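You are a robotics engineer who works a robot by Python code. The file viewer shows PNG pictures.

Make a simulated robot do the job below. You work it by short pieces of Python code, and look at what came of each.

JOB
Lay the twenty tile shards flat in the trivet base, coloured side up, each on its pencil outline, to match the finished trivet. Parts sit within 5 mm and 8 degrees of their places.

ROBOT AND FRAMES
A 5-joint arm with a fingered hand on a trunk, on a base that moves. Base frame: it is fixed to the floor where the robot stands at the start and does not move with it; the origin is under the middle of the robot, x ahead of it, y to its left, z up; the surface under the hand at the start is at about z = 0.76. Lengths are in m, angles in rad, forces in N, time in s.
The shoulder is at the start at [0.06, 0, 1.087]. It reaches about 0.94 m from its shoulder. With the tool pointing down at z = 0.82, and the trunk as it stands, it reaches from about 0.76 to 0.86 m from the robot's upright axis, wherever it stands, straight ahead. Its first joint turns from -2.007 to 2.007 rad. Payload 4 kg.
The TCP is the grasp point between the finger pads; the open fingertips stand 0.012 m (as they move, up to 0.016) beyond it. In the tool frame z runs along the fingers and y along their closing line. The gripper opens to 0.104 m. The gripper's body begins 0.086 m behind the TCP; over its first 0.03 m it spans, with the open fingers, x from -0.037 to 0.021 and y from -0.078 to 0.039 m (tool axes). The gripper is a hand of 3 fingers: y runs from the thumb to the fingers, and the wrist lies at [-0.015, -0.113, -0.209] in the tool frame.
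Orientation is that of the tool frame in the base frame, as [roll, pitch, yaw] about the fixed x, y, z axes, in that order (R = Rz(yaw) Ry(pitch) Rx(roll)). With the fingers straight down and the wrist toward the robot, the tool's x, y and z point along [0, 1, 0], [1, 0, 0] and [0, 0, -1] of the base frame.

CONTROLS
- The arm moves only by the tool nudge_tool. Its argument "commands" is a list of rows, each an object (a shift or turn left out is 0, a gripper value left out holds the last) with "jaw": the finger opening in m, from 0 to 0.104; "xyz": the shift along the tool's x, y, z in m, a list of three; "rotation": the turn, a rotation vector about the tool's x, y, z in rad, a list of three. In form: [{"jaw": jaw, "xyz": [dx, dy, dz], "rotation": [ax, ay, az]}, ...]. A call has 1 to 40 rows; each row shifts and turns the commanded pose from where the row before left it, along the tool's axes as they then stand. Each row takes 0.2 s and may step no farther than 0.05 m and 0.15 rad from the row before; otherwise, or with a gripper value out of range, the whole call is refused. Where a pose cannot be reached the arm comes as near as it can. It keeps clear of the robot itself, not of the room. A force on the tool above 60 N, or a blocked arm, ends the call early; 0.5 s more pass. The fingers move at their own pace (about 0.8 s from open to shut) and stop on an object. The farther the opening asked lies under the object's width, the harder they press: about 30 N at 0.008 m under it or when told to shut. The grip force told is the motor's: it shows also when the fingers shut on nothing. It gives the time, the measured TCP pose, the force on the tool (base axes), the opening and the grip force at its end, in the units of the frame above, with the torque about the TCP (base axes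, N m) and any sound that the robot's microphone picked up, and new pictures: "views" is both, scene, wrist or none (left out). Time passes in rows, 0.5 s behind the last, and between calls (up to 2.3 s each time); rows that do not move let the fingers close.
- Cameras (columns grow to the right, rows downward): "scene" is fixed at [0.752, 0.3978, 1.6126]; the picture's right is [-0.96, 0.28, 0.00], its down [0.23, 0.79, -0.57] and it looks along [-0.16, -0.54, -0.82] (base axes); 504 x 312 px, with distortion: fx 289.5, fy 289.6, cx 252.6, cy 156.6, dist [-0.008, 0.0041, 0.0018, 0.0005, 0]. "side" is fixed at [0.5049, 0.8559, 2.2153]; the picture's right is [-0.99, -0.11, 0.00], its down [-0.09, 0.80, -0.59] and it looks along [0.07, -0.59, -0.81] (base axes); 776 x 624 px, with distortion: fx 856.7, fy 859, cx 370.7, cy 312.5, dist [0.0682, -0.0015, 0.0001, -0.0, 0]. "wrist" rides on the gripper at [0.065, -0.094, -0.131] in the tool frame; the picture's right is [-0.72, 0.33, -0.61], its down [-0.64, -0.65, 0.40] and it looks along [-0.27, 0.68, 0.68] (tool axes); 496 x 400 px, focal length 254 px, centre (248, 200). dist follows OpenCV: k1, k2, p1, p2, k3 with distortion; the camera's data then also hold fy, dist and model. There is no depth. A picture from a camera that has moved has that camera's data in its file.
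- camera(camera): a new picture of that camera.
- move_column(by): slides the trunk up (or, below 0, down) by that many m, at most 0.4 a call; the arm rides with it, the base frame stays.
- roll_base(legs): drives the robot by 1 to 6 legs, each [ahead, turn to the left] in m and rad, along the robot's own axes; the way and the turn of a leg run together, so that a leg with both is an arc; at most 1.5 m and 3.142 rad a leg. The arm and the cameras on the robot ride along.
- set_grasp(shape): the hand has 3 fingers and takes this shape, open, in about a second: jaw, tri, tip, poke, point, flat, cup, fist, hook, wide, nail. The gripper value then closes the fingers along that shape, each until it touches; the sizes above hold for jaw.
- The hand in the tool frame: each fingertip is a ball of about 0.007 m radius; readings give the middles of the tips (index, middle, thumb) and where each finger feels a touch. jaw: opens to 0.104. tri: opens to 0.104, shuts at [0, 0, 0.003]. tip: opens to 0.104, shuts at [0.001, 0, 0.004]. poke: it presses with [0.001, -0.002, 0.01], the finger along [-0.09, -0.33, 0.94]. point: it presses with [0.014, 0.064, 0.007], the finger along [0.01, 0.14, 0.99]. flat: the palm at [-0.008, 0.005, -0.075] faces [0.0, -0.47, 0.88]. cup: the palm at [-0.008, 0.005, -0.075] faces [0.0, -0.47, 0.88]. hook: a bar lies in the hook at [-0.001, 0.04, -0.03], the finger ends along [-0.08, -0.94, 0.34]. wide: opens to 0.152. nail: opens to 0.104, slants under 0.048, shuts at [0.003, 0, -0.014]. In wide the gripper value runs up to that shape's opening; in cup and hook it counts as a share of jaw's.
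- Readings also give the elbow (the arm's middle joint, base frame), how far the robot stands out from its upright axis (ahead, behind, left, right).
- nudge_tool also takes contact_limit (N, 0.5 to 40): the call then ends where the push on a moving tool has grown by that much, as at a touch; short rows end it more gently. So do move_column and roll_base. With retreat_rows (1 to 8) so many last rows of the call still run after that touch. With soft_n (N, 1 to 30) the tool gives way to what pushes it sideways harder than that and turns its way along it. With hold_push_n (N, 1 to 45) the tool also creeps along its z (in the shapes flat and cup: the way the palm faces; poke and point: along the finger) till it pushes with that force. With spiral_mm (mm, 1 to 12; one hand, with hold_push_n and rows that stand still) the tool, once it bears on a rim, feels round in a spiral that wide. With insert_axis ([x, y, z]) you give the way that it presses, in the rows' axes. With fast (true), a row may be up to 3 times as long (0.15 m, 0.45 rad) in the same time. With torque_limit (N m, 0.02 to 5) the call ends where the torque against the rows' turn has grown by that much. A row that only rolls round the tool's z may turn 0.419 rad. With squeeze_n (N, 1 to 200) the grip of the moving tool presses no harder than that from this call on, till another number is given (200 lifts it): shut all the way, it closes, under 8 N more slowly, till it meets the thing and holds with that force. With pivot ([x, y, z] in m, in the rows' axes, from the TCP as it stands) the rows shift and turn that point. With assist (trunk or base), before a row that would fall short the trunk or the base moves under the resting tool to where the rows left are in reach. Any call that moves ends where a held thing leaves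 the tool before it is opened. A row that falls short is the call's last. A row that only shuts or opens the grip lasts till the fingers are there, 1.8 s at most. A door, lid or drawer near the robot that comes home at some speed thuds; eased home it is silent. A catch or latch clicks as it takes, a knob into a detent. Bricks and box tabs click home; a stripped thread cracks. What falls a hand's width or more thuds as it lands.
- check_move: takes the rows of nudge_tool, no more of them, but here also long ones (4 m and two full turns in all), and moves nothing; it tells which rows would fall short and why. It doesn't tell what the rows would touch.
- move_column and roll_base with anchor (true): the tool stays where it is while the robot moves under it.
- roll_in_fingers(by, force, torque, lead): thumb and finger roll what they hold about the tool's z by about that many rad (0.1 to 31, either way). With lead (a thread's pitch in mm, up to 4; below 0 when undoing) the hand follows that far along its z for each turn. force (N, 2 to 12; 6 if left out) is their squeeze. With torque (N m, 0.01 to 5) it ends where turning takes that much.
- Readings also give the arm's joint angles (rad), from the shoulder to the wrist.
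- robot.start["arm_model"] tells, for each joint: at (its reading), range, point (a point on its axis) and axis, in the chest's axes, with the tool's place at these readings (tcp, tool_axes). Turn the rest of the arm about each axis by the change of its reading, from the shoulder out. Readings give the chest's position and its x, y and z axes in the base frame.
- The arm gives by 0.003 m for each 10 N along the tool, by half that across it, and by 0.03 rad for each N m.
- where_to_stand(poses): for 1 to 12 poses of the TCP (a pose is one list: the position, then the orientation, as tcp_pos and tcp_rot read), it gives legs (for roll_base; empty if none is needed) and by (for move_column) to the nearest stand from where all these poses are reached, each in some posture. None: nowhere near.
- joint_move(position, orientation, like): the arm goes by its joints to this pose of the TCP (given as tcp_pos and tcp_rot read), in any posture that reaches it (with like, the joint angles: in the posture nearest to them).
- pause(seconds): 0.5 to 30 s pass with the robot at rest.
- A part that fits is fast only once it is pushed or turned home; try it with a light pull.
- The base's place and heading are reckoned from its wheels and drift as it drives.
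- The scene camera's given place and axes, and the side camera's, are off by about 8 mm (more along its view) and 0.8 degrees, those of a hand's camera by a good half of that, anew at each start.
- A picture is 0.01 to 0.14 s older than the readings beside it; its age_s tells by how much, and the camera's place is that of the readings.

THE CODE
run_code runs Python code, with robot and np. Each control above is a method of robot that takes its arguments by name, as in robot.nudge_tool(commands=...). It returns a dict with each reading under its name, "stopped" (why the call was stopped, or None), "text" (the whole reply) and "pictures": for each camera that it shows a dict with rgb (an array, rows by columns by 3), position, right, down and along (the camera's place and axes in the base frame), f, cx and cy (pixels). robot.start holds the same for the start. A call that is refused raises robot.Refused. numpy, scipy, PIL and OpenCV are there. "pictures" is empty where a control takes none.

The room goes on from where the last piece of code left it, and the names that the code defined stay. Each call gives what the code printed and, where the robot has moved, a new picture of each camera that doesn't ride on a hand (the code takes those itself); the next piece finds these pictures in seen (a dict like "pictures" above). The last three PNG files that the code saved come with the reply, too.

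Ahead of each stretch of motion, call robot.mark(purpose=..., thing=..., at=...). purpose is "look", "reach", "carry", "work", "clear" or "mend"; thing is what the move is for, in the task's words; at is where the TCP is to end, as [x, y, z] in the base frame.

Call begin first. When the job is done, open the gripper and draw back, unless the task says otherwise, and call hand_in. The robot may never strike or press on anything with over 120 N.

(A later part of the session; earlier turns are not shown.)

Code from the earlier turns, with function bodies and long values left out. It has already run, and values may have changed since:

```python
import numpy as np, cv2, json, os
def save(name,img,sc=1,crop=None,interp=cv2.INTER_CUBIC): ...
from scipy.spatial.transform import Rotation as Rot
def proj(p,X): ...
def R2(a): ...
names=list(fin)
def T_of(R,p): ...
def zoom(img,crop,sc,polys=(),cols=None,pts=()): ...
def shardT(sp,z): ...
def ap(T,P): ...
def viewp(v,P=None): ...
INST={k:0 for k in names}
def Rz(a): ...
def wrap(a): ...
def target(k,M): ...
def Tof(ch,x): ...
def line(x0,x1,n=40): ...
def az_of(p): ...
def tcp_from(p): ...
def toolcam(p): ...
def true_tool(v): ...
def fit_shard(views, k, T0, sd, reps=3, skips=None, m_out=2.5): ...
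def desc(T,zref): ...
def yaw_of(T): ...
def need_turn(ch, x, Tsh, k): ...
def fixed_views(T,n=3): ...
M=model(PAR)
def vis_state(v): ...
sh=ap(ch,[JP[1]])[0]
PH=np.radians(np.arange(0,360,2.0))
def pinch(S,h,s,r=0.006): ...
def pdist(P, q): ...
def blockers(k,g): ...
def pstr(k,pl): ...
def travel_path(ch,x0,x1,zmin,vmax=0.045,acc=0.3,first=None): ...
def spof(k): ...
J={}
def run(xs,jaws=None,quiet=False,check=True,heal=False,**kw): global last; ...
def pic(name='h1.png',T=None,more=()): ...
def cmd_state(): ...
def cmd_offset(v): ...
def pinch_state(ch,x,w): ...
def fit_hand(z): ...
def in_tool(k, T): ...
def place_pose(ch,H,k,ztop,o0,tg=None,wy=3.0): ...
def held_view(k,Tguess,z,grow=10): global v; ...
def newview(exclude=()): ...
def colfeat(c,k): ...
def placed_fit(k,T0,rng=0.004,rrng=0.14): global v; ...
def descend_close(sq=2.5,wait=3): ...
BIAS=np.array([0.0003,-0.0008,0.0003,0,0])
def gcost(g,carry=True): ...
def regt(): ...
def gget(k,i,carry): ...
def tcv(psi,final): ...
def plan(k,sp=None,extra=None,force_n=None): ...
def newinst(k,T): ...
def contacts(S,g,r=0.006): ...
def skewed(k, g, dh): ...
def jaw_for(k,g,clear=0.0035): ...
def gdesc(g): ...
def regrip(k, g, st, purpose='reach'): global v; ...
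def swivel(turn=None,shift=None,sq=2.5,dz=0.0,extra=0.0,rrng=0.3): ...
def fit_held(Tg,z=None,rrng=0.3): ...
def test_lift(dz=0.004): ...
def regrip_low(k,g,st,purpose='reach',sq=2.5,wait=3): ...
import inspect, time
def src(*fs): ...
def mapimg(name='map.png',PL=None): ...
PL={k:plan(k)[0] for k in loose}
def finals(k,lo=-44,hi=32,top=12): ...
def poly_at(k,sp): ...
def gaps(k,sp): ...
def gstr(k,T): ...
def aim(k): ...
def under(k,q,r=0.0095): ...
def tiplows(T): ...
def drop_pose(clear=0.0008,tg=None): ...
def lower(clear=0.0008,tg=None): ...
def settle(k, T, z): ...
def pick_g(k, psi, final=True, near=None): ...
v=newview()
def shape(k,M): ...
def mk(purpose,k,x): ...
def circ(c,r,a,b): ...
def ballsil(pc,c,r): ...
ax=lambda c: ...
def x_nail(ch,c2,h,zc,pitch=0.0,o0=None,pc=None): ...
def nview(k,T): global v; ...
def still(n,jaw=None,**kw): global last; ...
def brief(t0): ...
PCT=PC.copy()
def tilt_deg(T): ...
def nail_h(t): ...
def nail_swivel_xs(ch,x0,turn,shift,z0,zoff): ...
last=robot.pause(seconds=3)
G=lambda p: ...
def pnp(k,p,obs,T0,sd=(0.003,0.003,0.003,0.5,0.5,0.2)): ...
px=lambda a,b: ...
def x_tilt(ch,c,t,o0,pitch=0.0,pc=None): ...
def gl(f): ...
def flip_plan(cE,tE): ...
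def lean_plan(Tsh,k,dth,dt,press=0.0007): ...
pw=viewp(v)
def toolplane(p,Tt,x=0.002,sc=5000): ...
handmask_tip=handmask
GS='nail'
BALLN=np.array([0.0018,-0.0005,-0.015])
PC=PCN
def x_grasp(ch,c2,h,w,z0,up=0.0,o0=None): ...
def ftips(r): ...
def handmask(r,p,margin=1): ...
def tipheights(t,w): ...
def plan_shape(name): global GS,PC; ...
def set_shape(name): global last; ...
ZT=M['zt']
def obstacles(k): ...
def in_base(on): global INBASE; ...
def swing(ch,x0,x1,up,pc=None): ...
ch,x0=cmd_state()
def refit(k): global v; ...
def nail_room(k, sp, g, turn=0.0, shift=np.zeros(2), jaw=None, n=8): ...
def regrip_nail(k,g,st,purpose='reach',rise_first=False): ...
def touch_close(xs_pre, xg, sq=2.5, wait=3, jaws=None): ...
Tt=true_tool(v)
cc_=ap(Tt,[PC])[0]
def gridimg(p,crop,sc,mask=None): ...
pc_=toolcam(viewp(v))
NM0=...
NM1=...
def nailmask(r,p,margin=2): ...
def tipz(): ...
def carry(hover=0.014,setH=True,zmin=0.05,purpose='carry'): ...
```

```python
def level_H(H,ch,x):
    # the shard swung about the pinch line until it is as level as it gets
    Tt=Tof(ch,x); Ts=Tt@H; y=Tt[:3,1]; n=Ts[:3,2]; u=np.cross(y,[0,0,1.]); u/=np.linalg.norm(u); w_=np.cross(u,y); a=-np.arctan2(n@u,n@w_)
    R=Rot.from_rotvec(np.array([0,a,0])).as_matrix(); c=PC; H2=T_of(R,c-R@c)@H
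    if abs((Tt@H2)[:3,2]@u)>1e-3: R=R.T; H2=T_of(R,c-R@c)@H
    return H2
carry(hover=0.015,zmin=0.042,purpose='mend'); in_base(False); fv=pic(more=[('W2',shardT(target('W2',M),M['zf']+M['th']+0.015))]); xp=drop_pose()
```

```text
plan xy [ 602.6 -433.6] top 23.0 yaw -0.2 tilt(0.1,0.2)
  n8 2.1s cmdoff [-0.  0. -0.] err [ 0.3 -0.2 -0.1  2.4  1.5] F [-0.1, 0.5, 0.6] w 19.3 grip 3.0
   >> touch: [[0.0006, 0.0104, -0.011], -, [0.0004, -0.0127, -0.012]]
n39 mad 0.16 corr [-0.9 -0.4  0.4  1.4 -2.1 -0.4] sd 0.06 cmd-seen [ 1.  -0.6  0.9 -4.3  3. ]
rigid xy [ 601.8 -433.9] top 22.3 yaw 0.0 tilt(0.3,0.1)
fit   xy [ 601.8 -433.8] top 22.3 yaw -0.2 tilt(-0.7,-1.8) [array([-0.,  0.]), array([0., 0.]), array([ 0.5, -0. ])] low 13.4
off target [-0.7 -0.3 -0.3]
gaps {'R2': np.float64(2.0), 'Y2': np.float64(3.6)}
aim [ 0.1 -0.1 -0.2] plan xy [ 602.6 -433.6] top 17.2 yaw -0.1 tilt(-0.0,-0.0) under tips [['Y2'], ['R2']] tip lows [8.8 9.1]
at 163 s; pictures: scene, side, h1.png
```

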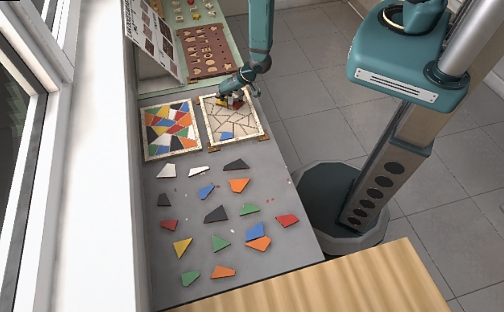

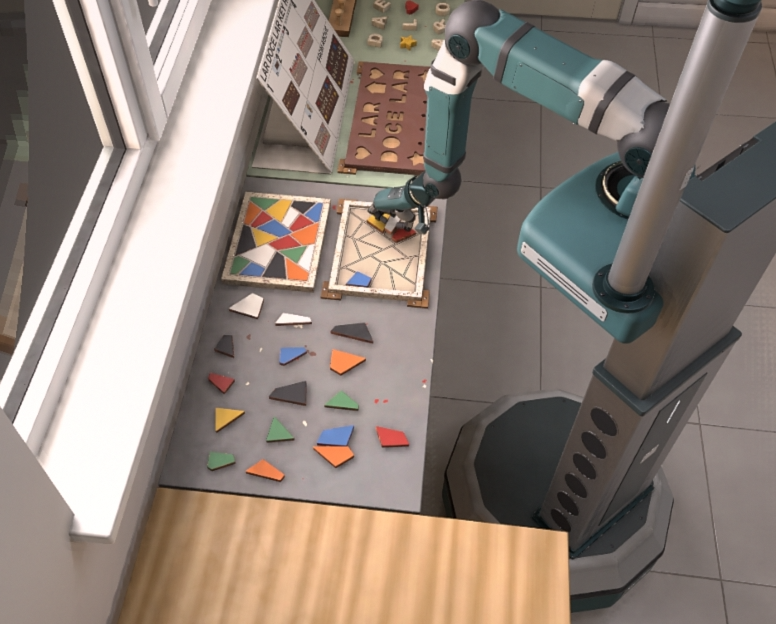

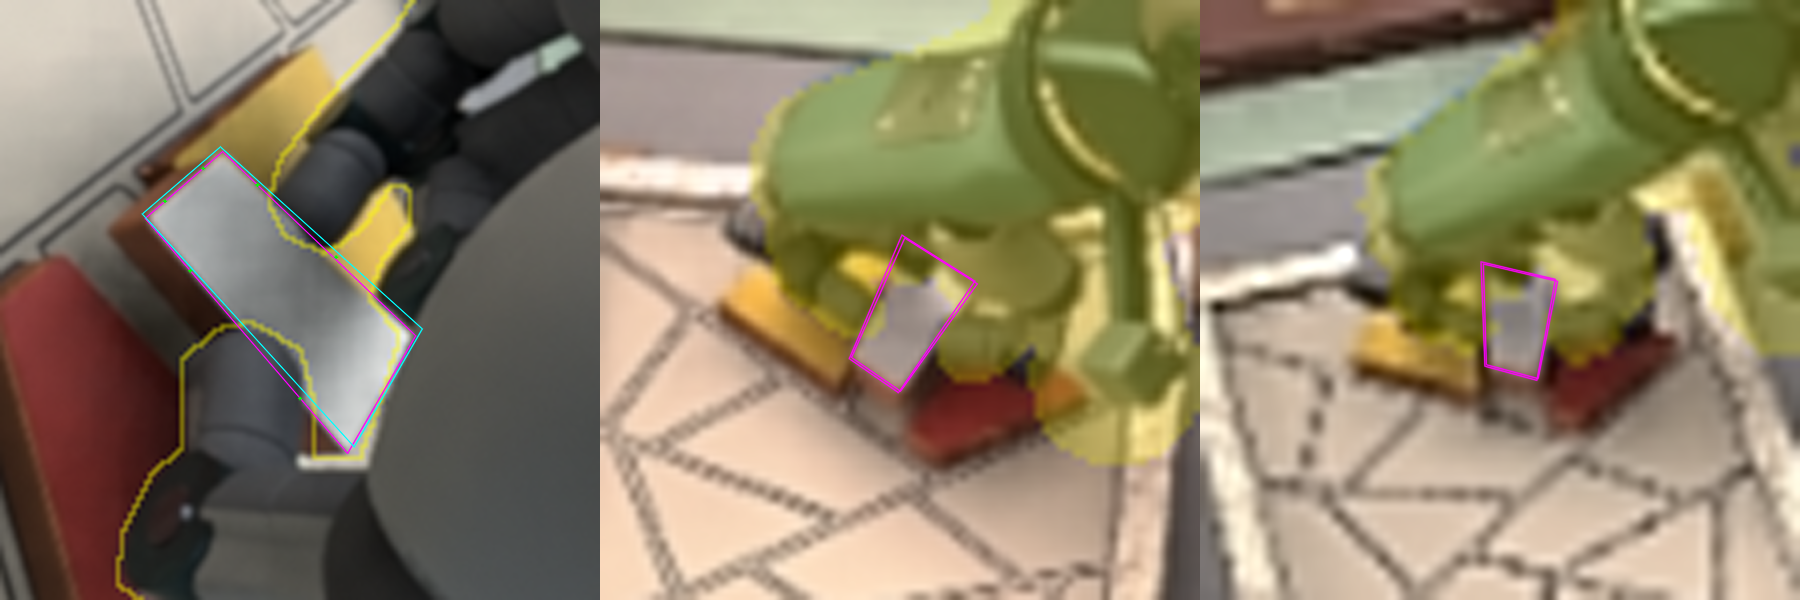

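```python
lower(clear=0.0012); fv=pic(more=[('W2',shardT(target('W2',M),J['T'][2,3]))])
```

```text
aim [ 0.1 -0.1 -0.2] plan xy [ 602.6 -433.6] top 17.6 yaw -0.1 tilt(-0.0,-0.0) under tips [['Y2'], ['R2']] tip lows [9.2 9.5]
move [ 0.4  0.9 -5.   2.6  0.9]
  n2 0.7s cmdoff [-0.  0. -0.] err [-0.4 -0.2 -0.9 -0.2  0.5] F [-0.5, -0.1, 0.4] w 19.3 grip 2.5
   >> touch: [[-0.0006, 0.0105, -0.0112], -, [0.0011, -0.0122, -0.0129]]
n39 mad 0.18 corr [-1.4  1.   0.4  2.7 -1.7 -1.2] sd 0.06 cmd-seen [ 1.4 -0.1  0.9 -1.9  4.1]
rigid xy [ 601.9 -433.4] top 17.4 yaw -0.1 tilt(-0.7,-1.8)
fit   xy [ 601.8 -433.5] top 17.3 yaw -0.4 tilt(-0.4,-1.6) [array([-0.,  0.]), array([-0., -0.]), array([-0.2, -0. ])] low 8.5
off target [-0.7  0.  -0.5]
tip lows [9.2 9.4] gaps {'R2': np.float64(2.0), 'Y2': np.float64(3.5)}
at 164 s; pictures: scene, side, h1.png
```

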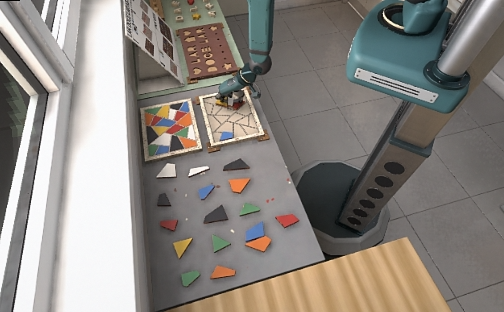

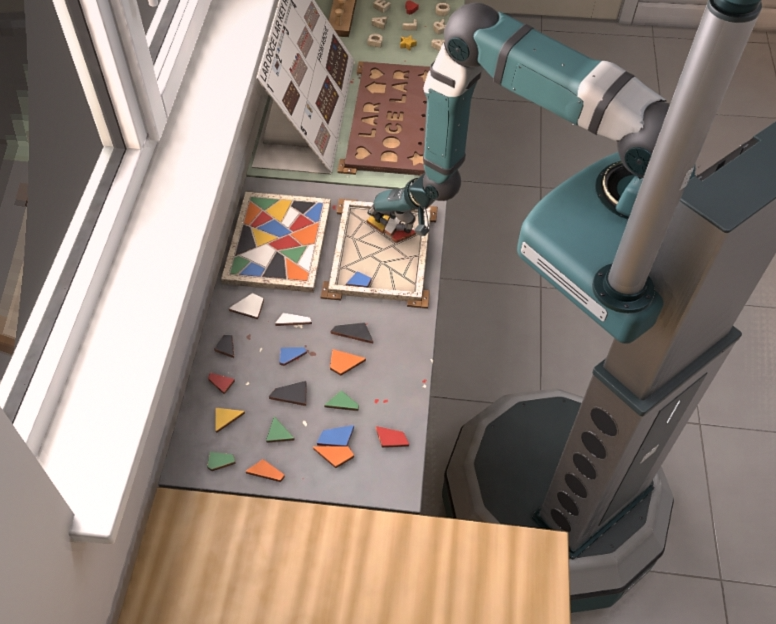

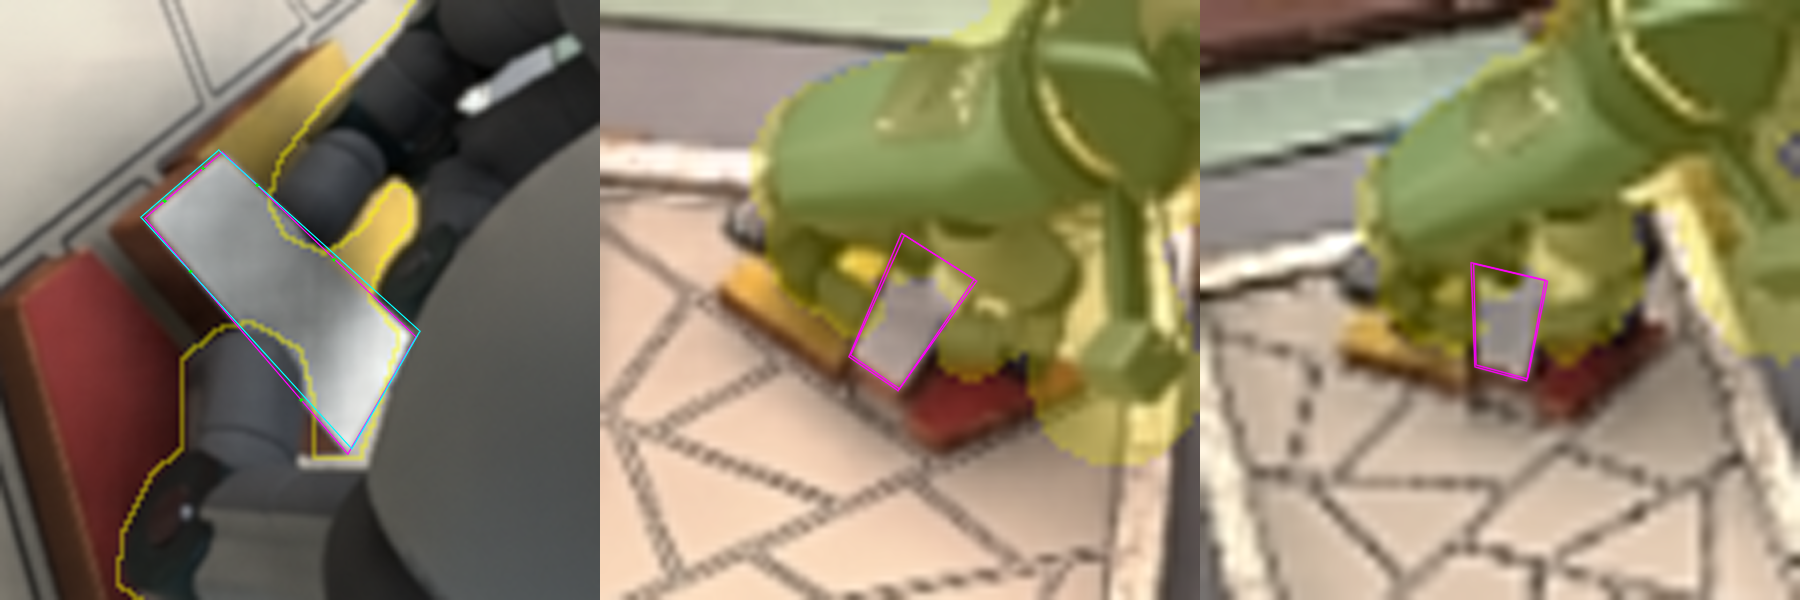

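```python
def let_go(rise=0.03,open_by=0.008):
    k=J['k']; ch,xc=cmd_state(); T=shardT(np.r_[J['T'][:2,3],yaw_of(J['T'])],M['zf']+M['th']); xs=[xc,xc,xc]+[xc+[0,0,z*rise,0,0] for z in (0.2,0.6,0.92,1.0)]
    mk('clear',k,xs[-1]); run(np.array(xs),[None,last['gripper_width']+open_by]+[None]*5,squeeze_n=200); placed_fit(k,T)
    T1,sd,ms=fit_shard([(viewp(v),v['mask'],0.85)]+fixed_views(true_tool(v)),k,J['T'],[0.004,0.004,0.003,0.15,0.15,0.1],reps=4); print('free fit',desc(T1,M['zf']),'gaps',gstr(k,J['T']))
let_go()
```

```text
n6 2.1s cmdoff [ 0. -0.  0.] err [-1.1  1.7 -0.6 -0.3  2.5] F [-0.4, -0.2, 0.0] w 27.6 grip 0.0
n44 mad 0.18 corr [-0.9  1.2 -1.4  1.5 -0.7 -0.5] sd 0.08
PLACED W2 off [ 0.3  1.7 -3.8] [array([-0. , -0.1]), array([0.1, 0.2]), array([0.1, 0.4])]
free fit xy [ 602.5 -431.4] top 8.5 yaw -3.6 tilt(-1.2,-0.1) gaps {'R2': np.float64(2.4), 'Y2': np.float64(1.7)}
at 166 s; pictures: scene, side, p.png
```

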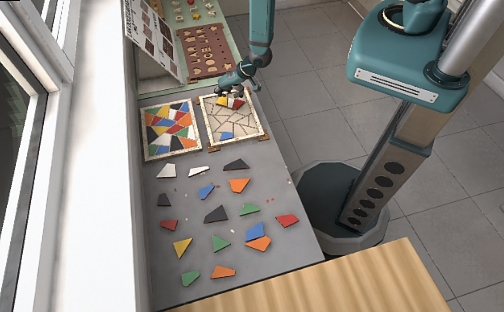

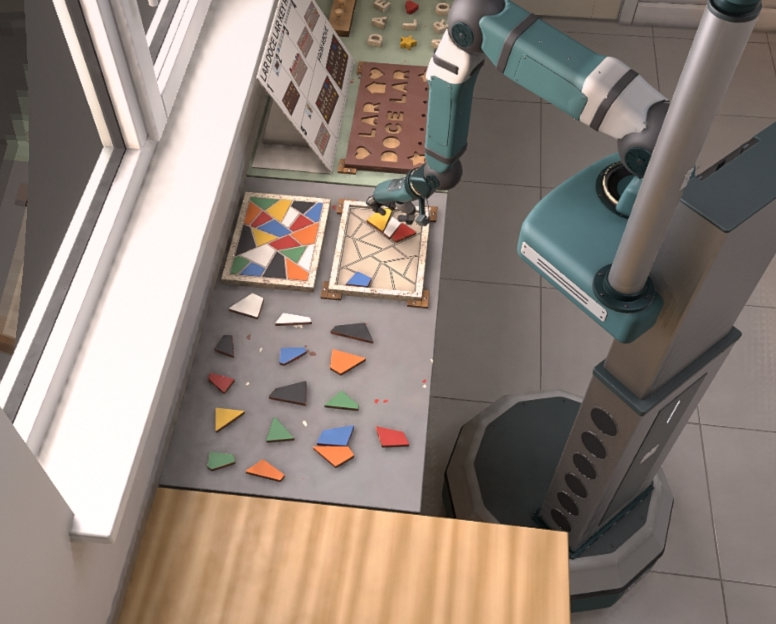

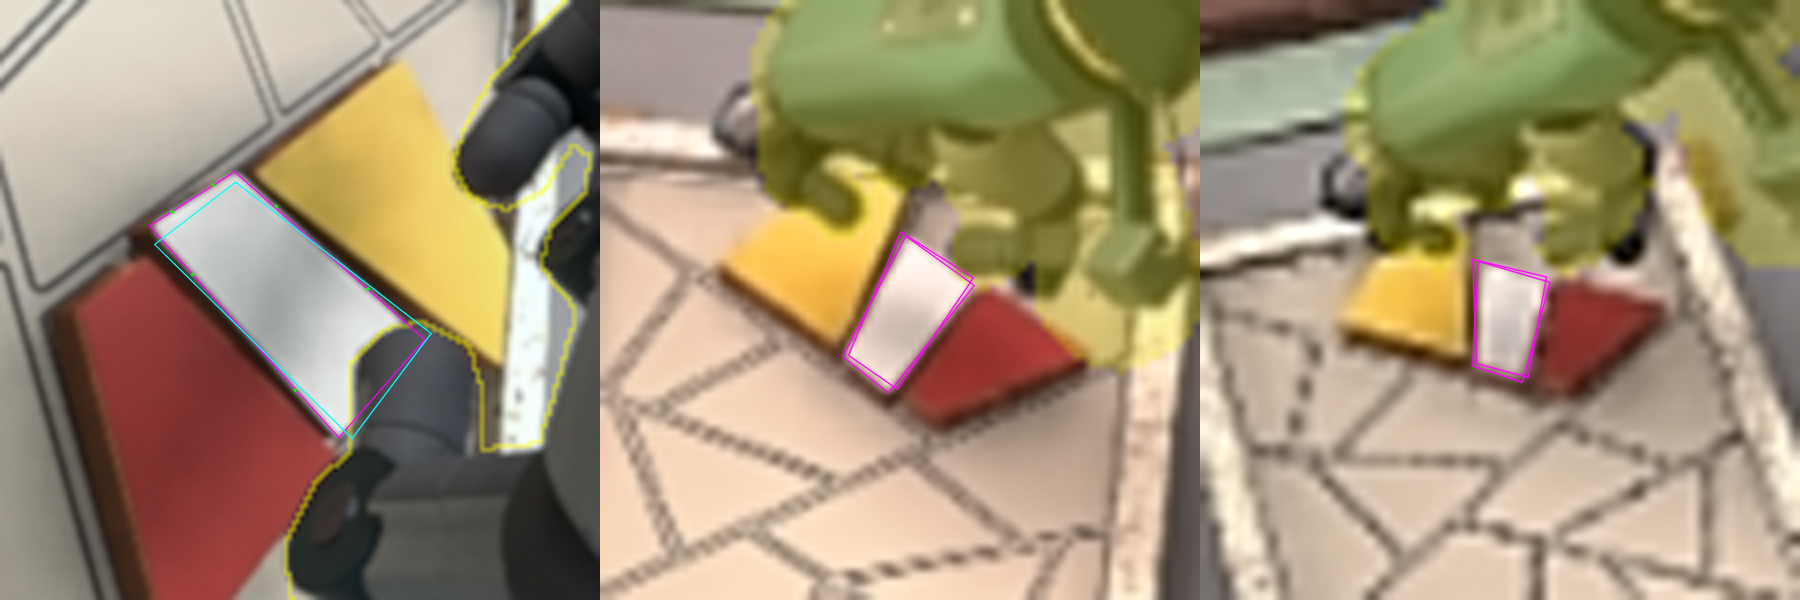

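```python
WN=0.0435; NMIN=-34
def plan(k,sp=None,extra=None,force_n=None):
    sp=spof(k) if sp is None else sp; tg=target(k,M)
    azp=np.degrees(az_of(sp)); rest=np.degrees(wrap(tg[2]-sp[2]-az_of(tg)+az_of(sp))); th0=np.degrees(sp[2])
    G={c:[gget(k,i,c) for i in range(360)] for c in (True,False)}
    gc={c:np.array([gcost(g,c) for g in G[c]]) for c in G}; sl={c:np.array([0.5*min(1,2*g['nv'])+max(0,g['rob']-12)*0.012 for g in G[c]]) for c in G}
    nl=np.array([g['w']<=WN for g in G[True]]); ph=np.tile(np.degrees(PH),2); w=lambda a:(a+180)%360-180
    def stroke(a,b,final):
        p0=w(ph+th0+a-azp); p1=p0+(b-a); c=gc[final]*(1 if final else 0.4)+sl[final]*abs(b-a)+tcv(p0,False)+tcv(p1,final)+0.04*abs(b-a)
        if final: c=c+99*(nl&((p0<NMIN)|(p1<NMIN)))
        if extra is not None and final: c=c+extra
        i=int(c.argmin()); return c[i],dict(i=i,a=a,b=b,p0=p0[i],p1=p1[i],final=final,shape='nail' if final and nl[i] else 'tip')
    out=[]
    for rs in (rest,rest-360*np.sign(rest)):
        if abs(rs)>230: continue
        grid_=[m for m in np.arange(-232,233,4.0) if min(0,rs)-30<=m<=max(0,rs)+30]
        best={m:(lambda c,s:(c,[s]))(*stroke(0,m,False)) for m in grid_ if abs(m)<=92}
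        c,s=stroke(0,rs,True); out.append((c,[s]))
        for n in (2,3,4):
            o=[(lambda c,s:(best[m][0]+c+15,best[m][1]+[s]))(*stroke(m,rs,True)) for m in best if abs(rs-m)<=90]
            if o: out.append(min(o,key=lambda t:t[0]))
            if n<4:
                nb={}
                for m2 in grid_:
                    o=[(lambda c,s:(best[m][0]+c+15,best[m][1]+[s]))(*stroke(m,m2,False)) for m in best if abs(m2-m)<=90]
                    if o: nb[m2]=min(o,key=lambda t:t[0])
                best=nb
    if force_n: out=[o for o in out if len(o[1])==force_n]
    return sorted(out,key=lambda t:t[0])
loose=[k for k in names if INST.get(k)!=100]
for k in loose:
    pls=plan(k); PL[k]=pls[0]
    for pl in pls[:2]: print(k,pstr(k,pl))
```

```text
G1    46 [psi -13>-45 ob 12/12 w 49 off -2.2] [psi  43> -3 ob 15/15 w 27 off -0.0] [['rim'], ['B1']]
G1    60 [psi -13>-37 ob 12/12 w 49 off -2.2] [psi  23>-29 ob 14/14 w 33 off 11.2] [psi  -1> -3 ob 15/15 w 27 off -0.0] [['rim'], ['B1']]
W1    23 [psi -23>-18 ob 20/20 w 49 off -0.0] [['K1'], ['K3']]
W1    46 [psi -23>-19 ob 20/20 w 53 off -5.5] [psi -19>-18 ob 20/20 w 49 off -0.0] [['K1'], ['K3']]
K1    77 [psi  42> -6 ob 36/36 w 44 off -2.6] [psi  38> 29 ob 14/14 w 33 off 0.2] [['rim'], ['Y1']]
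K1    87 [psi  42>-15 ob 36/36 w 44 off -2.1] [['rim'], ['W1']]
Y1   133 [psi -36> 16 ob 28/28 w 41 off -5.3] [psi -36> 44 ob 25/25 w 38 off 5.9] [psi -44>-21 ob 13/17 w 58 off 0.4 V] [['K1', 'R1', 'O1'], ['W1', 'R3']]
Y1   144 [psi -36> 44 ob 28/28 w 41 off -5.3] [psi -44> 31 ob 15/18 w 51 off 2.1 V] [['K1'], ['B2', 'R3']]
B2    76 [psi -21>-45 ob 30/30 w 59 off 5.8] [psi  43>-37 ob 11/11 w 37 off -5.9] [psi  33>-25 ob  4/ 4 w 53 off 2.2] [['R1'], ['R3']]
B2    92 [psi -29>-45 ob 21/21 w 56 off 5.5] [psi  43> 27 ob 22/22 w 38 off -5.8] [psi  37>-35 ob  8/ 8 w 37 off -5.9] [psi  33>-25 ob  4/ 4 w 53 off 2.2] [['R1'], ['R3']]
R1    74 [psi -32> 44 ob 11/11 w 49 off -3.8] [psi -46>-26 ob 21/21 w 28 off 5.8] [psi -32>-10 ob 14/14 w 25 off -0.1] [['O1'], ['B2']]
R1    90 [psi -30> 38 ob  8/ 8 w 49 off -4.9] [psi  32> 44 ob 16/16 w 49 off -1.3] [psi -46>-30 ob 16/16 w 28 off 5.9] [psi -32>-10 ob 14/14 w 25 off -0.1] [['O1'], ['B2']]
O1    15 [psi  38> 14 ob 12/12 w 26 off 0.2] [['rim'], ['R1']]
O1    35 [psi  38> 18 ob 12/12 w 28 off 5.7] [psi  18> 14 ob 12/12 w 26 off 0.2] [['rim'], ['R1']]
G2   100 [psi  42>-38 ob 26/26 w 32 off 5.9] [psi  12>-33 ob 27/27 w 36 off 0.4] [['rim'], ['R1', 'Y2']]
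G2   107 [psi  18>  6 ob 13/17 w 48 off 15.1 V] [psi  38>-46 ob 21/21 w 32 off 5.8] [psi  42> 13 ob 20/20 w 54 off -2.1] [['rim'], ['Y2']]
K2    76 [psi -10> 42 ob 18/18 w 36 off 5.8] [psi -46>-26 ob 17/17 w 44 off 1.1] [psi -32> 14 ob 10/10 w 43 off -1.5] [['Y2', 'rim'], ['B3']]
K2    76 [psi -14> 42 ob 24/24 w 36 off 5.8] [psi -46> 16 ob 12/13 w 44 off 3.1] [['Y2', 'rim'], ['B3']]
B3    65 [psi -31> 13 ob 28/28 w 35 off 2.7] [psi -31> 21 ob 16/16 w 29 off -0.1] [['K2'], ['rim']]
B3    82 [psi  13> 41 ob 18/18 w 53 off -1.7] [psi -45>-29 ob 18/18 w 32 off -5.6] [psi -31> 21 ob 16/16 w 29 off -0.1] [['K2'], ['rim']]
O2    61 [psi -37> 39 ob 26/26 w 55 off -5.5] [psi -45>-31 ob 10/10 w 48 off -0.2] [['R2'], ['W3', 'rim']]
O2    79 [psi -37> 39 ob 26/26 w 55 off -5.5] [psi -43>-31 ob 13/13 w 49 off 0.3] [psi -35>-33 ob  8/ 8 w 48 off -0.2] [['R2'], ['W3', 'rim']]
R3    41 [psi  -9>-37 ob  4/ 4 w 48 off -5.8] [psi  33>-33 ob 16/16 w 33 off -0.1] [['Y1', 'B2'], ['G3']]
R3    57 [psi  -9>-37 ob  4/ 4 w 48 off -5.8] [psi  27>-37 ob  8/ 8 w 35 off 5.8] [psi -31>-33 ob 16/16 w 33 off -0.1] [['Y1', 'B2'], ['G3']]
G3   115 [psi  -8> 44 ob 31/31 w 41 off 5.7] [psi -44> 13 ob  8/16 w 52 off -1.0 V] [['W1', 'R3', 'K3'], ['W3']]
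G3   125 [psi  -4> 36 ob 28/28 w 41 off 5.7] [psi -28> 40 ob 37/37 w 47 off -5.5] [psi  12> 13 ob  8/16 w 52 off -1.0 V] [['W1', 'R3', 'K3'], ['W3']]
W3    72 [psi -16> 40 ob 10/18 w 66 off -7.4 V] [psi -34> 13 ob  8/ 8 w 21 off 0.2] [['G3'], ['rim']]
W3    78 [psi   0> 40 ob 29/29 w 64 off -2.8] [psi -46>-30 ob 13/13 w 23 off -5.7] [psi -34> 13 ob  8/ 8 w 21 off 0.2] [['G3'], ['rim']]
O3    21 [psi   5> 14 ob 16/16 w 47 off 0.1] [['K3'], ['rim']]
O3    39 [psi  13> 21 ob  8/ 8 w 45 off 8.8] [psi  13> 14 ob 16/16 w 47 off 0.1] [['K3'], ['rim']]
K3    68 [psi  28>-12 ob 38/38 w 56 off 0.2] [psi  40> 14 ob 14/14 w 39 off -0.0] [['B1', 'W1'], ['O3']]
K3    85 [psi -26>-42 ob 18/18 w 66 off -4.2] [psi  36> 12 ob 15/17 w 53 off -10.5 V] [psi  40> 14 ob 14/14 w 39 off -0.0] [['B1', 'W1'], ['O3']]
at 166 s; pictures: none, as the robot has not moved
```

```python
PSMIN,PSMAX,NMIN=-51,48,-38
def tcv(psi,final):
    if final: return np.maximum(0,psi-12)*0.4+np.maximum(0,-psi-28)*0.4+99*((psi>36)|(psi<-44))
    return np.maximum(0,np.abs(psi)-38)*0.5+np.maximum(0,psi-44)*1.0+np.maximum(0,-psi-47)*1.0+99*((psi>PSMAX)|(psi<PSMIN))
def sgn_slants(k,g):
    q=pinch(shape(k,M),g['h'],g['mid']@[-np.sin(g['h']),np.cos(g['h'])]); return np.degrees(q['ob']).round(0).astype(int)
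def pstr(k,pl):
    s='%5.0f '%pl[0]
    for st in pl[1]:
        g=gget(k,st['i'],st['final']); s+='[%s psi %3.0f>%3.0f ob %s/%2.0f w %2.0f off %.1f%s] '%(st.get('shape','')[:1],st['p0'],st['p1'],sgn_slants(k,g),g['rob'],g['w']*1e3,g['off']*1e3,' V'*sum(g['vert']))
    return s+str(blockers(k,g))
for k in loose:
    pls=plan(k); PL[k]=pls[0]
    for pl in pls[:1]: print(k,pstr(k,pl))
```

```text
G1    45 [t psi -13>-45 ob [-12  12]/12 w 49 off -2.2] [n psi  43> -3 ob [ 14 -15]/15 w 27 off -0.0] [['rim'], ['B1']]
W1    23 [t psi -23>-18 ob [-20  20]/20 w 49 off -0.0] [['K1'], ['K3']]
K1    71 [t psi  46> -6 ob [ 31 -23]/31 w 41 off -5.2] [n psi  36> 31 ob [-12  11]/12 w 33 off 0.2] [['rim'], ['Y1']]
Y1   132 [t psi -36> 16 ob [ 28 -27]/28 w 41 off -5.3] [t psi -36> 44 ob [-23  25]/25 w 38 off 5.9] [t psi -44>-21 ob [  1 -13]/17 w 58 off 0.4 V] [['K1', 'R1', 'O1'], ['W1', 'R3']]
B2    74 [t psi -27>-47 ob [-23 -19]/23 w 57 off 6.0] [t psi  45>-35 ob [-3 14]/14 w 37 off -5.9] [t psi  37>-25 ob [ 1 -4]/ 4 w 53 off 2.2] [['R1'], ['R3']]
R1    71 [t psi -40> 48 ob [21  4]/21 w 49 off 1.3] [n psi -36> -6 ob [  8 -19]/19 w 25 off -0.1] [['O1'], ['B2']]
O1    15 [n psi  38> 14 ob [ 12 -10]/12 w 26 off 0.2] [['rim'], ['R1']]
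G2    85 [t psi  46>-46 ob [ 21 -16]/21 w 32 off 5.9] [t psi  46> 13 ob [ 18 -20]/20 w 54 off -2.1] [['rim'], ['Y2']]
K2    68 [t psi -10> 46 ob [-16  18]/18 w 36 off 5.8] [t psi -48> 14 ob [ 10 -10]/10 w 44 off 2.0] [['Y2', 'rim'], ['B3']]
B3    63 [t psi -31>  9 ob [ 28 -28]/28 w 35 off 2.7] [n psi -35> 21 ob [-16  16]/16 w 29 off -0.1] [['K2'], ['rim']]
O2    60 [t psi -37> 39 ob [ 26 -24]/26 w 55 off -5.5] [t psi -45>-31 ob [  6 -10]/10 w 48 off -0.2] [['R2'], ['W3', 'rim']]
R3    35 [t psi  -9>-37 ob [-4  2]/ 4 w 48 off -5.8] [n psi  29>-37 ob [  6 -10]/10 w 33 off -0.2] [['Y1', 'B2'], ['G3']]
G3   113 [t psi  -6> 46 ob [-25  29]/29 w 41 off 5.7] [t psi -44> 13 ob [ 0 -8]/16 w 52 off -1.0 V] [['W1', 'R3', 'K3'], ['W3']]
W3    68 [t psi -16> 36 ob [-10  -2]/18 w 66 off -7.4 V] [n psi -38> 13 ob [-7  8]/ 8 w 21 off 0.2] [['G3'], ['rim']]
O3    21 [t psi   7> 16 ob [14 -1]/14 w 47 off 1.1] [['K3'], ['rim']]
K3    68 [t psi  28>-12 ob [ 38 -38]/38 w 56 off 0.2] [n psi  40> 14 ob [-14  14]/14 w 39 off -0.0] [['B1', 'W1'], ['O3']]
at 166 s; pictures: none, as the robot has not moved
```

```python
RB=np.array([0.0064,0.007])
def push_sim(S,q0_,Pfun,mu,rho,steps=500,rec=10):
    # q0_: N x 3 poses; Pfun(u): N x 2 x 2 fingertip middles; quasi-static pushing with an ellipsoid limit surface
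    q=q0_.copy(); N=len(q); E=np.roll(S,-1,0)-S; EE=(E*E).sum(1); sp_=np.zeros((N,2)); Pp=Pfun(0.0); dq=np.zeros_like(q); out=[q.copy()]; cmin=np.full((N,2),9.0); pen=np.zeros(N); ar=np.arange(N)[:,None],np.arange(2)[None]
    for it in range(1,steps+1):
        P=Pfun(it/steps); dP=P-Pp; Pp=P; c,s=np.cos(q[:,2])[:,None],np.sin(q[:,2])[:,None]; D=P-q[:,None,:2]; L=np.stack([c*D[...,0]+s*D[...,1],-s*D[...,0]+c*D[...,1]],-1)
        W=L[:,:,None,:]-S; t=np.clip((W*E).sum(-1)/EE,0,1); V=W-t[...,None]*E; d=np.sqrt((V*V).sum(-1)); j=d.argmin(-1); dj=d[ar+(j,)]; n=-V[ar+(j,)]/dj[...,None]; C=L+n*dj[...,None]
        de=np.maximum(RB-dj,0); tn=np.stack([-n[...,1],n[...,0]],-1); rel=dP-dq[:,None,:2]; rel=np.stack([c*rel[...,0]+s*rel[...,1],-s*rel[...,0]+c*rel[...,1]],-1)-dq[:,2,None,None]*np.stack([-C[...,1],C[...,0]],-1)
        sp_=np.clip(sp_+(rel*tn).sum(-1),-mu[:,None]*de,mu[:,None]*de); F=de[...,None]*n+sp_[...,None]*tn; f=F.sum(1)*0.4; m_=(C[...,0]*F[...,1]-C[...,1]*F[...,0]).sum(1)*0.4/rho**2
        dq=np.c_[c[:,0]*f[:,0]-s[:,0]*f[:,1],s[:,0]*f[:,0]+c[:,0]*f[:,1],m_]; q+=dq; tj=t[ar+(j,)]; cd=np.minimum(tj,1-tj)*np.sqrt(EE)[j]; cmin=np.where(de>0,np.minimum(cmin,cd),cmin); pen=np.maximum(pen,de.max(1))
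        if it%(steps//rec)==0: out.append(q.copy())
    return np.array(out),cmin,pen
def pdist_v(O,Q):
    E=np.roll(O,-1,0)-O; W=Q[...,None,:]-O; t=np.clip((W*E).sum(-1)/(E*E).sum(1),0,1); d=np.sqrt(((W-t[...,None]*E)**2).sum(-1)).min(-1)
    return np.where((E[:,0]*W[...,1]-E[:,1]*W[...,0]>0).all(-1),-d,d)
def rotv(a,P): c,s=np.cos(a),np.sin(a); return np.stack([c*P[...,0]-s*P[...,1],s*P[...,0]+c*P[...,1]],-1)
def loose_plan(k,want,sp=None,gap=0.0028,lim=None,top=5,dmax=0.085,exact=True,seed=0,ncand=2500):
    # want: wished turn of the shard relative to the azimuth (deg)
    sp=spof(k) if sp is None else sp; S=shape(k,M); sg=np.sign(want); rng=np.random.default_rng(seed); lo,hi=(PSMIN+1,PSMAX-1) if lim is None else lim
    E=np.roll(S,-1,0)-S; Ln=np.linalg.norm(E,axis=1); U=E/Ln[:,None]; No=np.c_[U[:,1],-U[:,0]]; rho0=np.sqrt((S*S).sum(1).mean())*0.95
    pts=[(i,S[i]+U[i]*a,No[i],min(a,Ln[i]-a)) for i in range(len(S)) for a in np.arange(0.005,Ln[i]-0.0049,0.002)]; cr=lambda a,b:a[0]*b[1]-a[1]*b[0]; cand=[]
    for i,A,na,ca in pts:
        la=sg*cr(A,-na)
        if la<0.003: continue
        for j,B,nb,cb in pts:
            lb=sg*cr(B,-nb)
            if j==i or lb<0.003 or la+lb<0.02 or na@nb>0.1: continue
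            Pi=sp[:2]+R2(sp[2])@(A+na*(RB[0]+gap)); Pt=sp[:2]+R2(sp[2])@(B+nb*(RB[1]+gap)); d=Pi-Pt; ps=np.degrees(wrap(np.arctan2(d[1],d[0])-az_of((Pi+Pt)/2)))
            if not lo<=ps<=hi or np.linalg.norm(d)>dmax: continue
            room=(hi-ps) if sg>0 else (ps-lo); lost=np.degrees(2*gap/(la+lb))
            if room<(abs(want)+lost if exact else 0.75*abs(want)): continue
            f=-(na+nb); cen=np.array([-f[1],f[0]])*rho0**2/(sg*(la+lb)); cand.append((Pi,Pt,ps,sg*min(room,abs(want)+lost),R2(sp[2])@cen))
    if not cand: print('no candidates'); return []
    idx=rng.integers(0,len(cand),ncand); P0=np.array([[cand[i][0],cand[i][1]] for i in idx]); ps0=np.array([cand[i][2] for i in idx]); tr=np.radians([cand[i][3] for i in idx])
    cen=sp[:2]+np.array([cand[i][4] for i in idx])*rng.uniform(0.2,1.15,(ncand,1))+rng.normal(0,0.006,(ncand,2)); ob=[O for O in obstacles(k) if pdist(O,sp[:2])<0.12]
    def path(P0,cen,tr): return lambda u:cen[:,None]+rotv((tr*u)[:,None],P0-cen[:,None])
    for it in range(3):
        Pe=path(P0,cen,tr)(1.0); m_=Pe.mean(1); d=Pe[:,0]-Pe[:,1]; pe=wrap(np.arctan2(d[:,1],d[:,0])-np.arctan2(m_[:,1]-sh[1],m_[:,0]-sh[0])); tr=tr+np.clip(pe,np.radians(lo),np.radians(hi))-pe
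    def evaluate(P0,cen,tr,pert):
        n=len(P0); m=len(pert); rp=lambda a:np.repeat(a,m,0); pp=np.tile(pert,(n,1)); q=sp+pp[:,:3]; Pf=path(rp(P0),rp(cen),rp(tr)); Q,cm,pen=push_sim(S,q,Pf,pp[:,3],rho0*pp[:,4])
        Sd=np.r_[S,(S+np.roll(S,-1,0))/2]; X=Q[:,:,None,:2]+rotv(Q[:,:,2,None],Sd); Fg=np.array([Pf(u) for u in np.linspace(0,1,11)]); cl=np.full(n*m,0.03)
        for O in ob:
            cl=np.minimum(cl,np.minimum(pdist_v(O,X[1:]).min((0,2)),pdist_v(O,Fg).min((0,2))-0.009))
            Ol=rotv(-Q[1:,:,2,None],O-Q[1:,:,None,:2]); cl=np.minimum(cl,pdist_v(S,Ol).min((0,2)))
        cl=np.minimum(cl,np.minimum(X[...,0].min((0,2))-0.492,Fg[...,0].min((0,2))-0.495))
        got=np.degrees(Q[-1,:,2]-q[:,2]-np.arctan2(Q[-1,:,1]-sh[1],Q[-1,:,0]-sh[0])+az_of(sp)).reshape(n,m); Qe=Q[-1].reshape(n,m,3)
        return got,Qe,cl.reshape(n,m).min(1),cm.min(1).reshape(n,m).min(1),pen.reshape(n,m).max(1)
    def score(got,Qe,cl,cm,pen): return 0.6*np.abs(got.mean(1)-want)+np.ptp(got,axis=1)*0.6+np.maximum(0,0.008-cl)*3000+np.maximum(0,0.004-cm)*1500+np.linalg.norm(Qe.mean(1)[:,:2]-sp[:2],axis=1)*60+np.ptp(Qe[...,:2],axis=1).max(1)*300+np.maximum(0,pen-0.001)*5000
    r=evaluate(P0,cen,tr,np.array([[0,0,0,0.2,1.0],[0,0,0,0.6,1.0]])); keep=np.argsort(score(*r))[:160]; P0,cen,tr,ps0=P0[keep],cen[keep],tr[keep],ps0[keep]
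    pert=np.c_[rng.uniform(-1,1,(12,2))*0.0013,rng.uniform(-1,1,12)*0.02,rng.uniform(0.15,0.7,12),rng.uniform(0.75,1.15,12)]; r=evaluate(P0,cen,tr,pert); sc=score(*r)+0.03*np.abs(np.degrees(tr)); out=[]
    for i in np.argsort(sc)[:top]:
        out.append(dict(P0=P0[i],cen=cen[i],tr=tr[i],ps0=ps0[i],got=r[0][i].mean(),end=r[1][i].mean(0),sc=sc[i]))
        print('  sc %.1f psi0 %.0f hand turn %.0f w %.0f -> got %.0f (%.0f..%.0f) shift %s room %.1f corner %.1f'%(sc[i],ps0[i],np.degrees(tr[i]),np.linalg.norm(P0[i][0]-P0[i][1])*1e3-14.5,r[0][i].mean(),r[0][i].min(),r[0][i].max(),((r[1][i].mean(0)-sp)[:2]*1e3).round(0),r[2][i]*1e3,r[3][i]*1e3))
    return out
def rest_of(k,sp=None):
    sp=spof(k) if sp is None else sp; tg=target(k,M); return np.degrees(wrap(tg[2]-sp[2]-az_of(tg)+az_of(sp)))
t_=time.time(); print(rest_of('G3')); LP=loose_plan('G3',55); print(time.time()-t_); LP2=loose_plan('G3',85,exact=False); print((shape('G3',M)*1e3).round(1)); finals('G3')
```

```text
108.98334738942846
  sc 16.8 psi0 -44 hand turn 66 w 42 -> got 59 (52..67) shift [-18. -14.] room 23.0 corner 4.0
  sc 17.6 psi0 -47 hand turn 68 w 40 -> got 58 (49..65) shift [-12. -17.] room 24.3 corner 3.6
  sc 17.7 psi0 -46 hand turn 67 w 42 -> got 58 (48..63) shift [  5. -23.] room 17.5 corner 3.7
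  sc 17.7 psi0 -46 hand turn 67 w 42 -> got 58 (49..66) shift [-10. -17.] room 22.3 corner 3.6
  sc 18.5 psi0 -45 hand turn 67 w 40 -> got 58 (48..64) shift [  6. -25.] room 15.6 corner 5.5
11.503337860107422
  sc 16.6 psi0 -36 hand turn 81 w 37 -> got 84 (77..87) shift [-25. -25.] room 7.0 corner 3.4
  sc 18.4 psi0 -36 hand turn 82 w 35 -> got 83 (74..88) shift [-24. -23.] room 9.4 corner 2.3
  sc 23.2 psi0 -36 hand turn 81 w 35 -> got 82 (72..89) shift [-18. -24.] room 8.4 corner 0.4
  sc 25.1 psi0 -35 hand turn 80 w 42 -> got 80 (72..86) shift [-17. -21.] room 6.8 corner 1.5
  sc 25.2 psi0 -36 hand turn 81 w 35 -> got 82 (71..89) shift [-15. -25.] room 8.0 corner 0.0
[[ 35.6  -3.5]
 [ -9.8  26.5]
 [-24.2 -25.7]]
  i328 psi -43 slant [ 2. -6.] w 44 off -3.0 corner 0.0 V rob 19 [['R3'], ['W3', 'O3']]
  i158 psi -23 slant [ 29. -25.] w 35 off -0.2 corner 13.5 rob 29 [['R3'], ['W3']]
  i159 psi -21 slant [ 27. -28.] w 35 off -0.2 corner 14.5 rob 28 [['R3'], ['W3']]
  i354 psi 9 slant [-4.  0.] w 52 off -3.7 corner 0.0 V rob 16 [['W1', 'R3', 'K3'], ['W3']]
  i355 psi 11 slant [-6.  3.] w 52 off -2.5 corner 0.0 V rob 19 [['W1', 'R3', 'K3'], ['W3']]
  i356 psi 13 slant [-8. -0.] w 52 off -1.0 corner 0.0 V rob 16 [['W1', 'R3', 'K3'], ['W3']]
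  i357 psi 15 slant [-10.   2.] w 53 off 0.3 corner 0.0 V rob 18 [['W1', 'R3', 'K3'], ['W3']]
  i358 psi 17 slant [-13.  -1.] w 53 off 1.8 corner 0.0 V rob 17 [['W1', 'R3', 'K3'], ['W3']]
  i359 psi 19 slant [-15.   2.] w 53 off 3.0 corner 0.0 V rob 18 [['W1', 'R3', 'K3'], ['W3']]
at 166 s; pictures: none, as the robot has not moved
```

```python
def lpath(Z):
    # Z: mid(2), heading, distance, centre(2), turn, end push(2), change of distance
    def f(u):
        a=min(1.0,u/0.85); b=np.clip((u-0.6)/0.4,0,1); b=b*b*(3-2*b)
        m_=Z[:,4:6]+rotv(Z[:,6]*a,Z[:,:2]-Z[:,4:6])+Z[:,7:9]*b; h=Z[:,2]+Z[:,6]*a; d=(Z[:,3]+Z[:,9]*u)/2; e=np.c_[np.cos(h),np.sin(h)]*d[:,None]
        return np.stack([m_+e,m_-e],1)
    return f
def lscore(k,sp,Z,want,pert,ob,gap,lim,need=0.007):
    S=shape(k,M); rho0=np.sqrt((S*S).sum(1).mean())*0.95; n,m=len(Z),len(pert); pp=np.tile(pert,(n,1)); q=sp+pp[:,:3]; Pf=lpath(np.repeat(Z,m,0)); Q,cm,pen=push_sim(S,q,Pf,pp[:,3],rho0*pp[:,4])
    Sd=np.r_[S,(S+np.roll(S,-1,0))/2]; X=Q[:,:,None,:2]+rotv(Q[:,:,2,None],Sd); Fg=np.array([Pf(u) for u in np.linspace(0,1,11)]); cl=np.full(n*m,0.03)
    for O in ob:
        cl=np.minimum(cl,np.minimum(pdist_v(O,X[2:]).min((0,2)),pdist_v(O,Fg).min((0,2))-0.009)); cl=np.minimum(cl,pdist_v(S,rotv(-Q[2:,:,2,None],O-Q[2:,:,None,:2])).min((0,2)))
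    cl=np.minimum(cl,np.minimum(X[...,0].min((0,2))-0.492,Fg[...,0].min((0,2))-0.495)).reshape(n,m).min(1)
    got=np.degrees(Q[-1,:,2]-q[:,2]-np.arctan2(Q[-1,:,1]-sh[1],Q[-1,:,0]-sh[0])+az_of(sp)).reshape(n,m); Qe=Q[-1].reshape(n,m,3); cm=cm.min(1).reshape(n,m).min(1); pen=pen.reshape(n,m).max(1)
    F=Fg[:,::m]; m_=F.mean(2); d=F[:,:,0]-F[:,:,1]; ps=np.degrees(wrap(np.arctan2(d[...,1],d[...,0])-np.arctan2(m_[...,1]-sh[1],m_[...,0]-sh[0]))); g0=(pdist_v(poly_at(k,sp),F[0])-RB).min(1)
    sc=0.6*np.abs(got.mean(1)-want)+np.ptp(got,axis=1)*0.6+np.maximum(0,need-cl)*3000+np.maximum(0,0.004-cm)*1200+np.linalg.norm(Qe.mean(1)[:,:2]-sp[:2],axis=1)*50+np.ptp(Qe[...,:2],axis=1).max(1)*250+np.maximum(0,pen-0.001)*5000
    sc+=0.04*np.abs(np.degrees(Z[:,6]))+np.maximum(0,gap-g0)*2e4+3*np.maximum(0,lim[0]-ps.min(0))+3*np.maximum(0,ps.max(0)-lim[1])+0.25*np.maximum(0,np.abs(ps).max(0)-42)+np.linalg.norm(Z[:,7:9],axis=1)*80+np.abs(Z[:,9])*150+np.maximum(0,np.maximum(Z[:,3],Z[:,3]+Z[:,9])-0.095)*3000
    return sc,dict(got=got,Qe=Qe,cl=cl,cm=cm,ps=ps,g0=g0,Q=Q.reshape(len(Q),n,m,3))
def loose_opt(k,want,sp=None,gap=0.0026,lim=None,seeds=None,iters=7,dw=False,need=0.007,ns=3):
    sp=spof(k) if sp is None else sp; lim=(PSMIN+1,PSMAX-1) if lim is None else lim; rng=np.random.default_rng(1); ob=[O for O in obstacles(k) if pdist(O,sp[:2])<0.12]
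    if seeds is None: seeds=loose_plan(k,np.sign(want)*min(abs(want),85),sp,lim=lim,exact=False,top=ns,ncand=1500)
    pert=np.c_[rng.uniform(-1,1,(10,2))*0.0013,rng.uniform(-1,1,10)*0.02,np.linspace(0.15,0.7,10),rng.permutation(np.linspace(0.78,1.15,10))]; best=(1e9,None)
    for s_ in seeds:
        d=s_['P0'][0]-s_['P0'][1]; z=np.r_[s_['P0'].mean(0),np.arctan2(d[1],d[0]),np.linalg.norm(d),s_['cen'],s_['tr'],0,0,0]; sd=np.array([0.002,0.002,0.08,0.003,0.006,0.006,0.12,0.007,0.007,0.004*dw]); C=np.diag(sd**2); zb=z
        for it in range(iters):
            Z=np.r_[[zb],rng.multivariate_normal(z,C,139)]; sc,_=lscore(k,sp,Z,want,pert,ob,gap,lim,need); o=np.argsort(sc)[:18]; zb=Z[o[0]]; D=Z[o]-z; z=Z[o].mean(0); C=0.45*C+0.55*D.T@D/len(o)
        if sc[o[0]]<best[0]: best=(sc[o[0]],zb)
    z=best[1]; pert=np.c_[rng.uniform(-1,1,(40,2))*0.0013,rng.uniform(-1,1,40)*0.02,rng.uniform(0.15,0.7,40),rng.uniform(0.78,1.15,40)]; sc,r=lscore(k,sp,z[None],want,pert,ob,gap,lim,need); got=r['got'][0]
    print('BEST sc %.1f psi %.0f>%.0f w %.0f%+.0f push %s -> got %.0f sd %.1f (%.0f..%.0f) shift %s room %.1f corner %.1f gap %.1f'%(best[0],r['ps'][0,0],r['ps'][-1,0],z[3]*1e3-14.5,z[9]*1e3,(z[7:9]*1e3).round(0),got.mean(),got.std(),got.min(),got.max(),((r['Qe'][0].mean(0)-sp)[:2]*1e3).round(0),r['cl'][0]*1e3,r['cm'][0]*1e3,r['g0'][0]*1e3))
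    return dict(z=z,k=k,sp=sp.copy(),end=r['Qe'][0].mean(0),Q=r['Q'][:,0],got=got.mean())
def lpic(L,name='l.png'):
    k=L['k']; sc=5000; c=L['sp'][:2]; px=lambda P:np.round(np.c_[(c[1]-np.atleast_2d(P)[:,1])*sc+450,(c[0]-np.atleast_2d(P)[:,0])*sc+450]).astype(np.int32); im=np.full((900,900,3),230,np.uint8)
    for O in obstacles(k): cv2.fillPoly(im,[px(O)],(170,170,170),cv2.LINE_AA)
    for q in L['Q'][-1][:12]: cv2.polylines(im,[px(poly_at(k,q))],True,(255,150,150),1,cv2.LINE_AA)
    for i in (0,3,6,10):
        col=(int(20*i),0,255-int(20*i)); cv2.polylines(im,[px(poly_at(k,L['Q'][i].mean(0)))],True,col,2,cv2.LINE_AA)
        for j,P in enumerate(lpath(L['z'][None])(i/10)[0]): cv2.circle(im,tuple(px(P)[0]),int(RB[j]*sc),col,1+j,cv2.LINE_AA)
    save(name,im)
t_=time.time(); LL=loose_opt('G3',107); print(time.time()-t_); lpic(LL)
```

```text
sc 23.3 psi0 -35 hand turn 79 w 39 -> got 81 (73..87) shift [-14. -26.] room 6.7 corner 2.0
  sc 24.8 psi0 -34 hand turn 78 w 42 -> got 81 (74..84) shift [-23. -23.] room 5.2 corner 3.1
  sc 25.7 psi0 -35 hand turn 79 w 39 -> got 80 (70..87) shift [-10. -26.] room 7.9 corner 0.0
BEST sc 23.5 psi -41>45 w 39+0 push [ 9. -1.] -> got 86 sd 1.4 (81..88) shift [-42. -30.] room 8.1 corner 4.1 gap 5.4
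62.57870078086853
at 166 s; pictures: l.png
```

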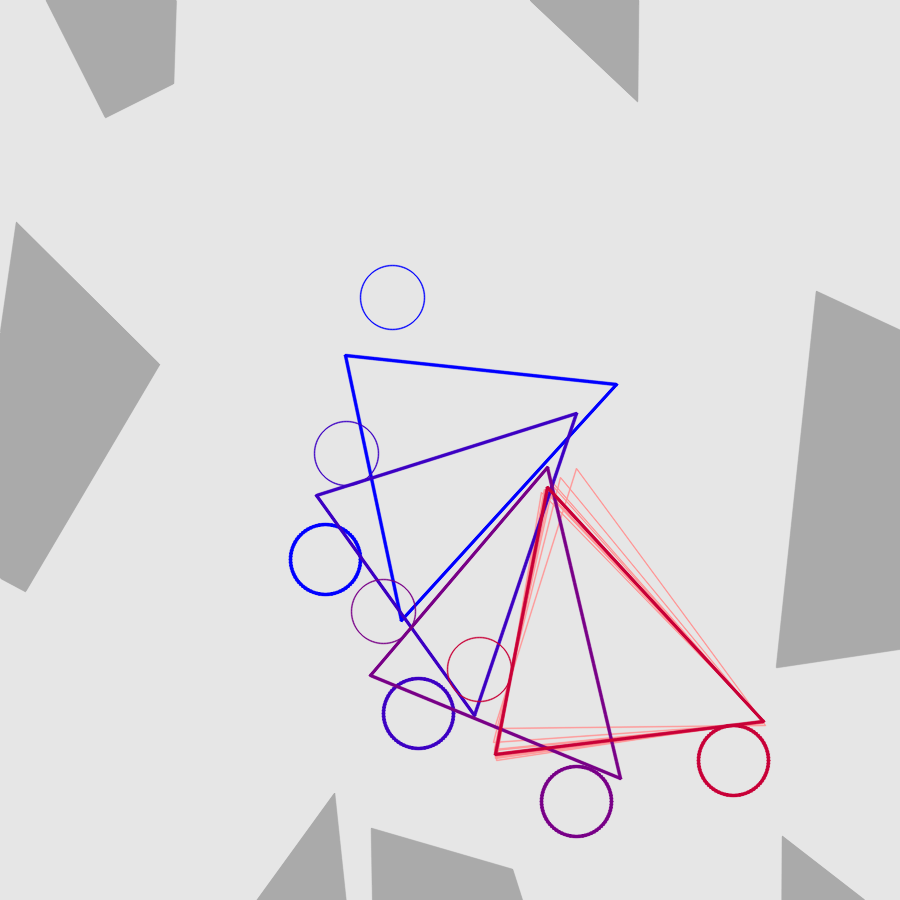

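```python
t_=time.time()
for want in (55,70):
    L1_=loose_opt('G3',want,ns=2,iters=6,need=0.012); r2=rest_of('G3',L1_['end']); print('then',r2)
    L2_=loose_opt('G3',r2,sp=L1_['end'],ns=2,iters=5,need=0.012); globals()['LA%d'%want]=L1_; lpic(L1_,'l%d.png'%want)
print(time.time()-t_)
```

```text
sc 17.7 psi0 -38 hand turn 64 w 41 -> got 62 (55..68) shift [-13. -18.] room 20.1 corner 3.8
  sc 17.9 psi0 -49 hand turn 69 w 41 -> got 58 (50..67) shift [ -9. -19.] room 22.2 corner 4.4
BEST sc 6.6 psi -42>14 w 38+0 push [ 4. -5.] -> got 55 sd 1.3 (53..58) shift [-26. -25.] room 18.0 corner 7.6 gap 2.9
then 53.534528798918004
  sc 13.6 psi0 -30 hand turn 60 w 47 -> got 58 (53..61) shift [ 9. 14.] room 10.6 corner 3.4
  sc 14.4 psi0 -34 hand turn 61 w 44 -> got 59 (52..63) shift [10. 14.] room 11.5 corner 5.9
BEST sc 5.2 psi -33>20 w 44+0 push [-3. -0.] -> got 54 sd 0.8 (52..56) shift [16. 14.] room 12.7 corner 5.1 gap 2.9
  sc 22.3 psi0 -48 hand turn 83 w 42 -> got 74 (64..84) shift [-12. -23.] room 9.4 corner 3.1
  sc 22.6 psi0 -45 hand turn 81 w 44 -> got 69 (60..77) shift [ 10. -27.] room 8.1 corner 1.8
BEST sc 8.9 psi -39>33 w 41+0 push [7. 1.] -> got 70 sd 1.5 (66..74) shift [-29. -21.] room 14.6 corner 3.2 gap 5.9
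then 38.5378977063955
  sc 10.3 psi0 -23 hand turn 47 w 43 -> got 38 (34..44) shift [7. 7.] room 11.1 corner 4.5
  sc 10.3 psi0 -21 hand turn 46 w 46 -> got 38 (34..44) shift [5. 8.] room 11.6 corner 3.9
BEST sc 4.5 psi -22>19 w 44+0 push [-2. -1.] -> got 39 sd 0.9 (37..41) shift [15. 12.] room 13.4 corner 6.9 gap 3.5
133.50588011741638
at 166 s; pictures: l55.png, l70.png
```

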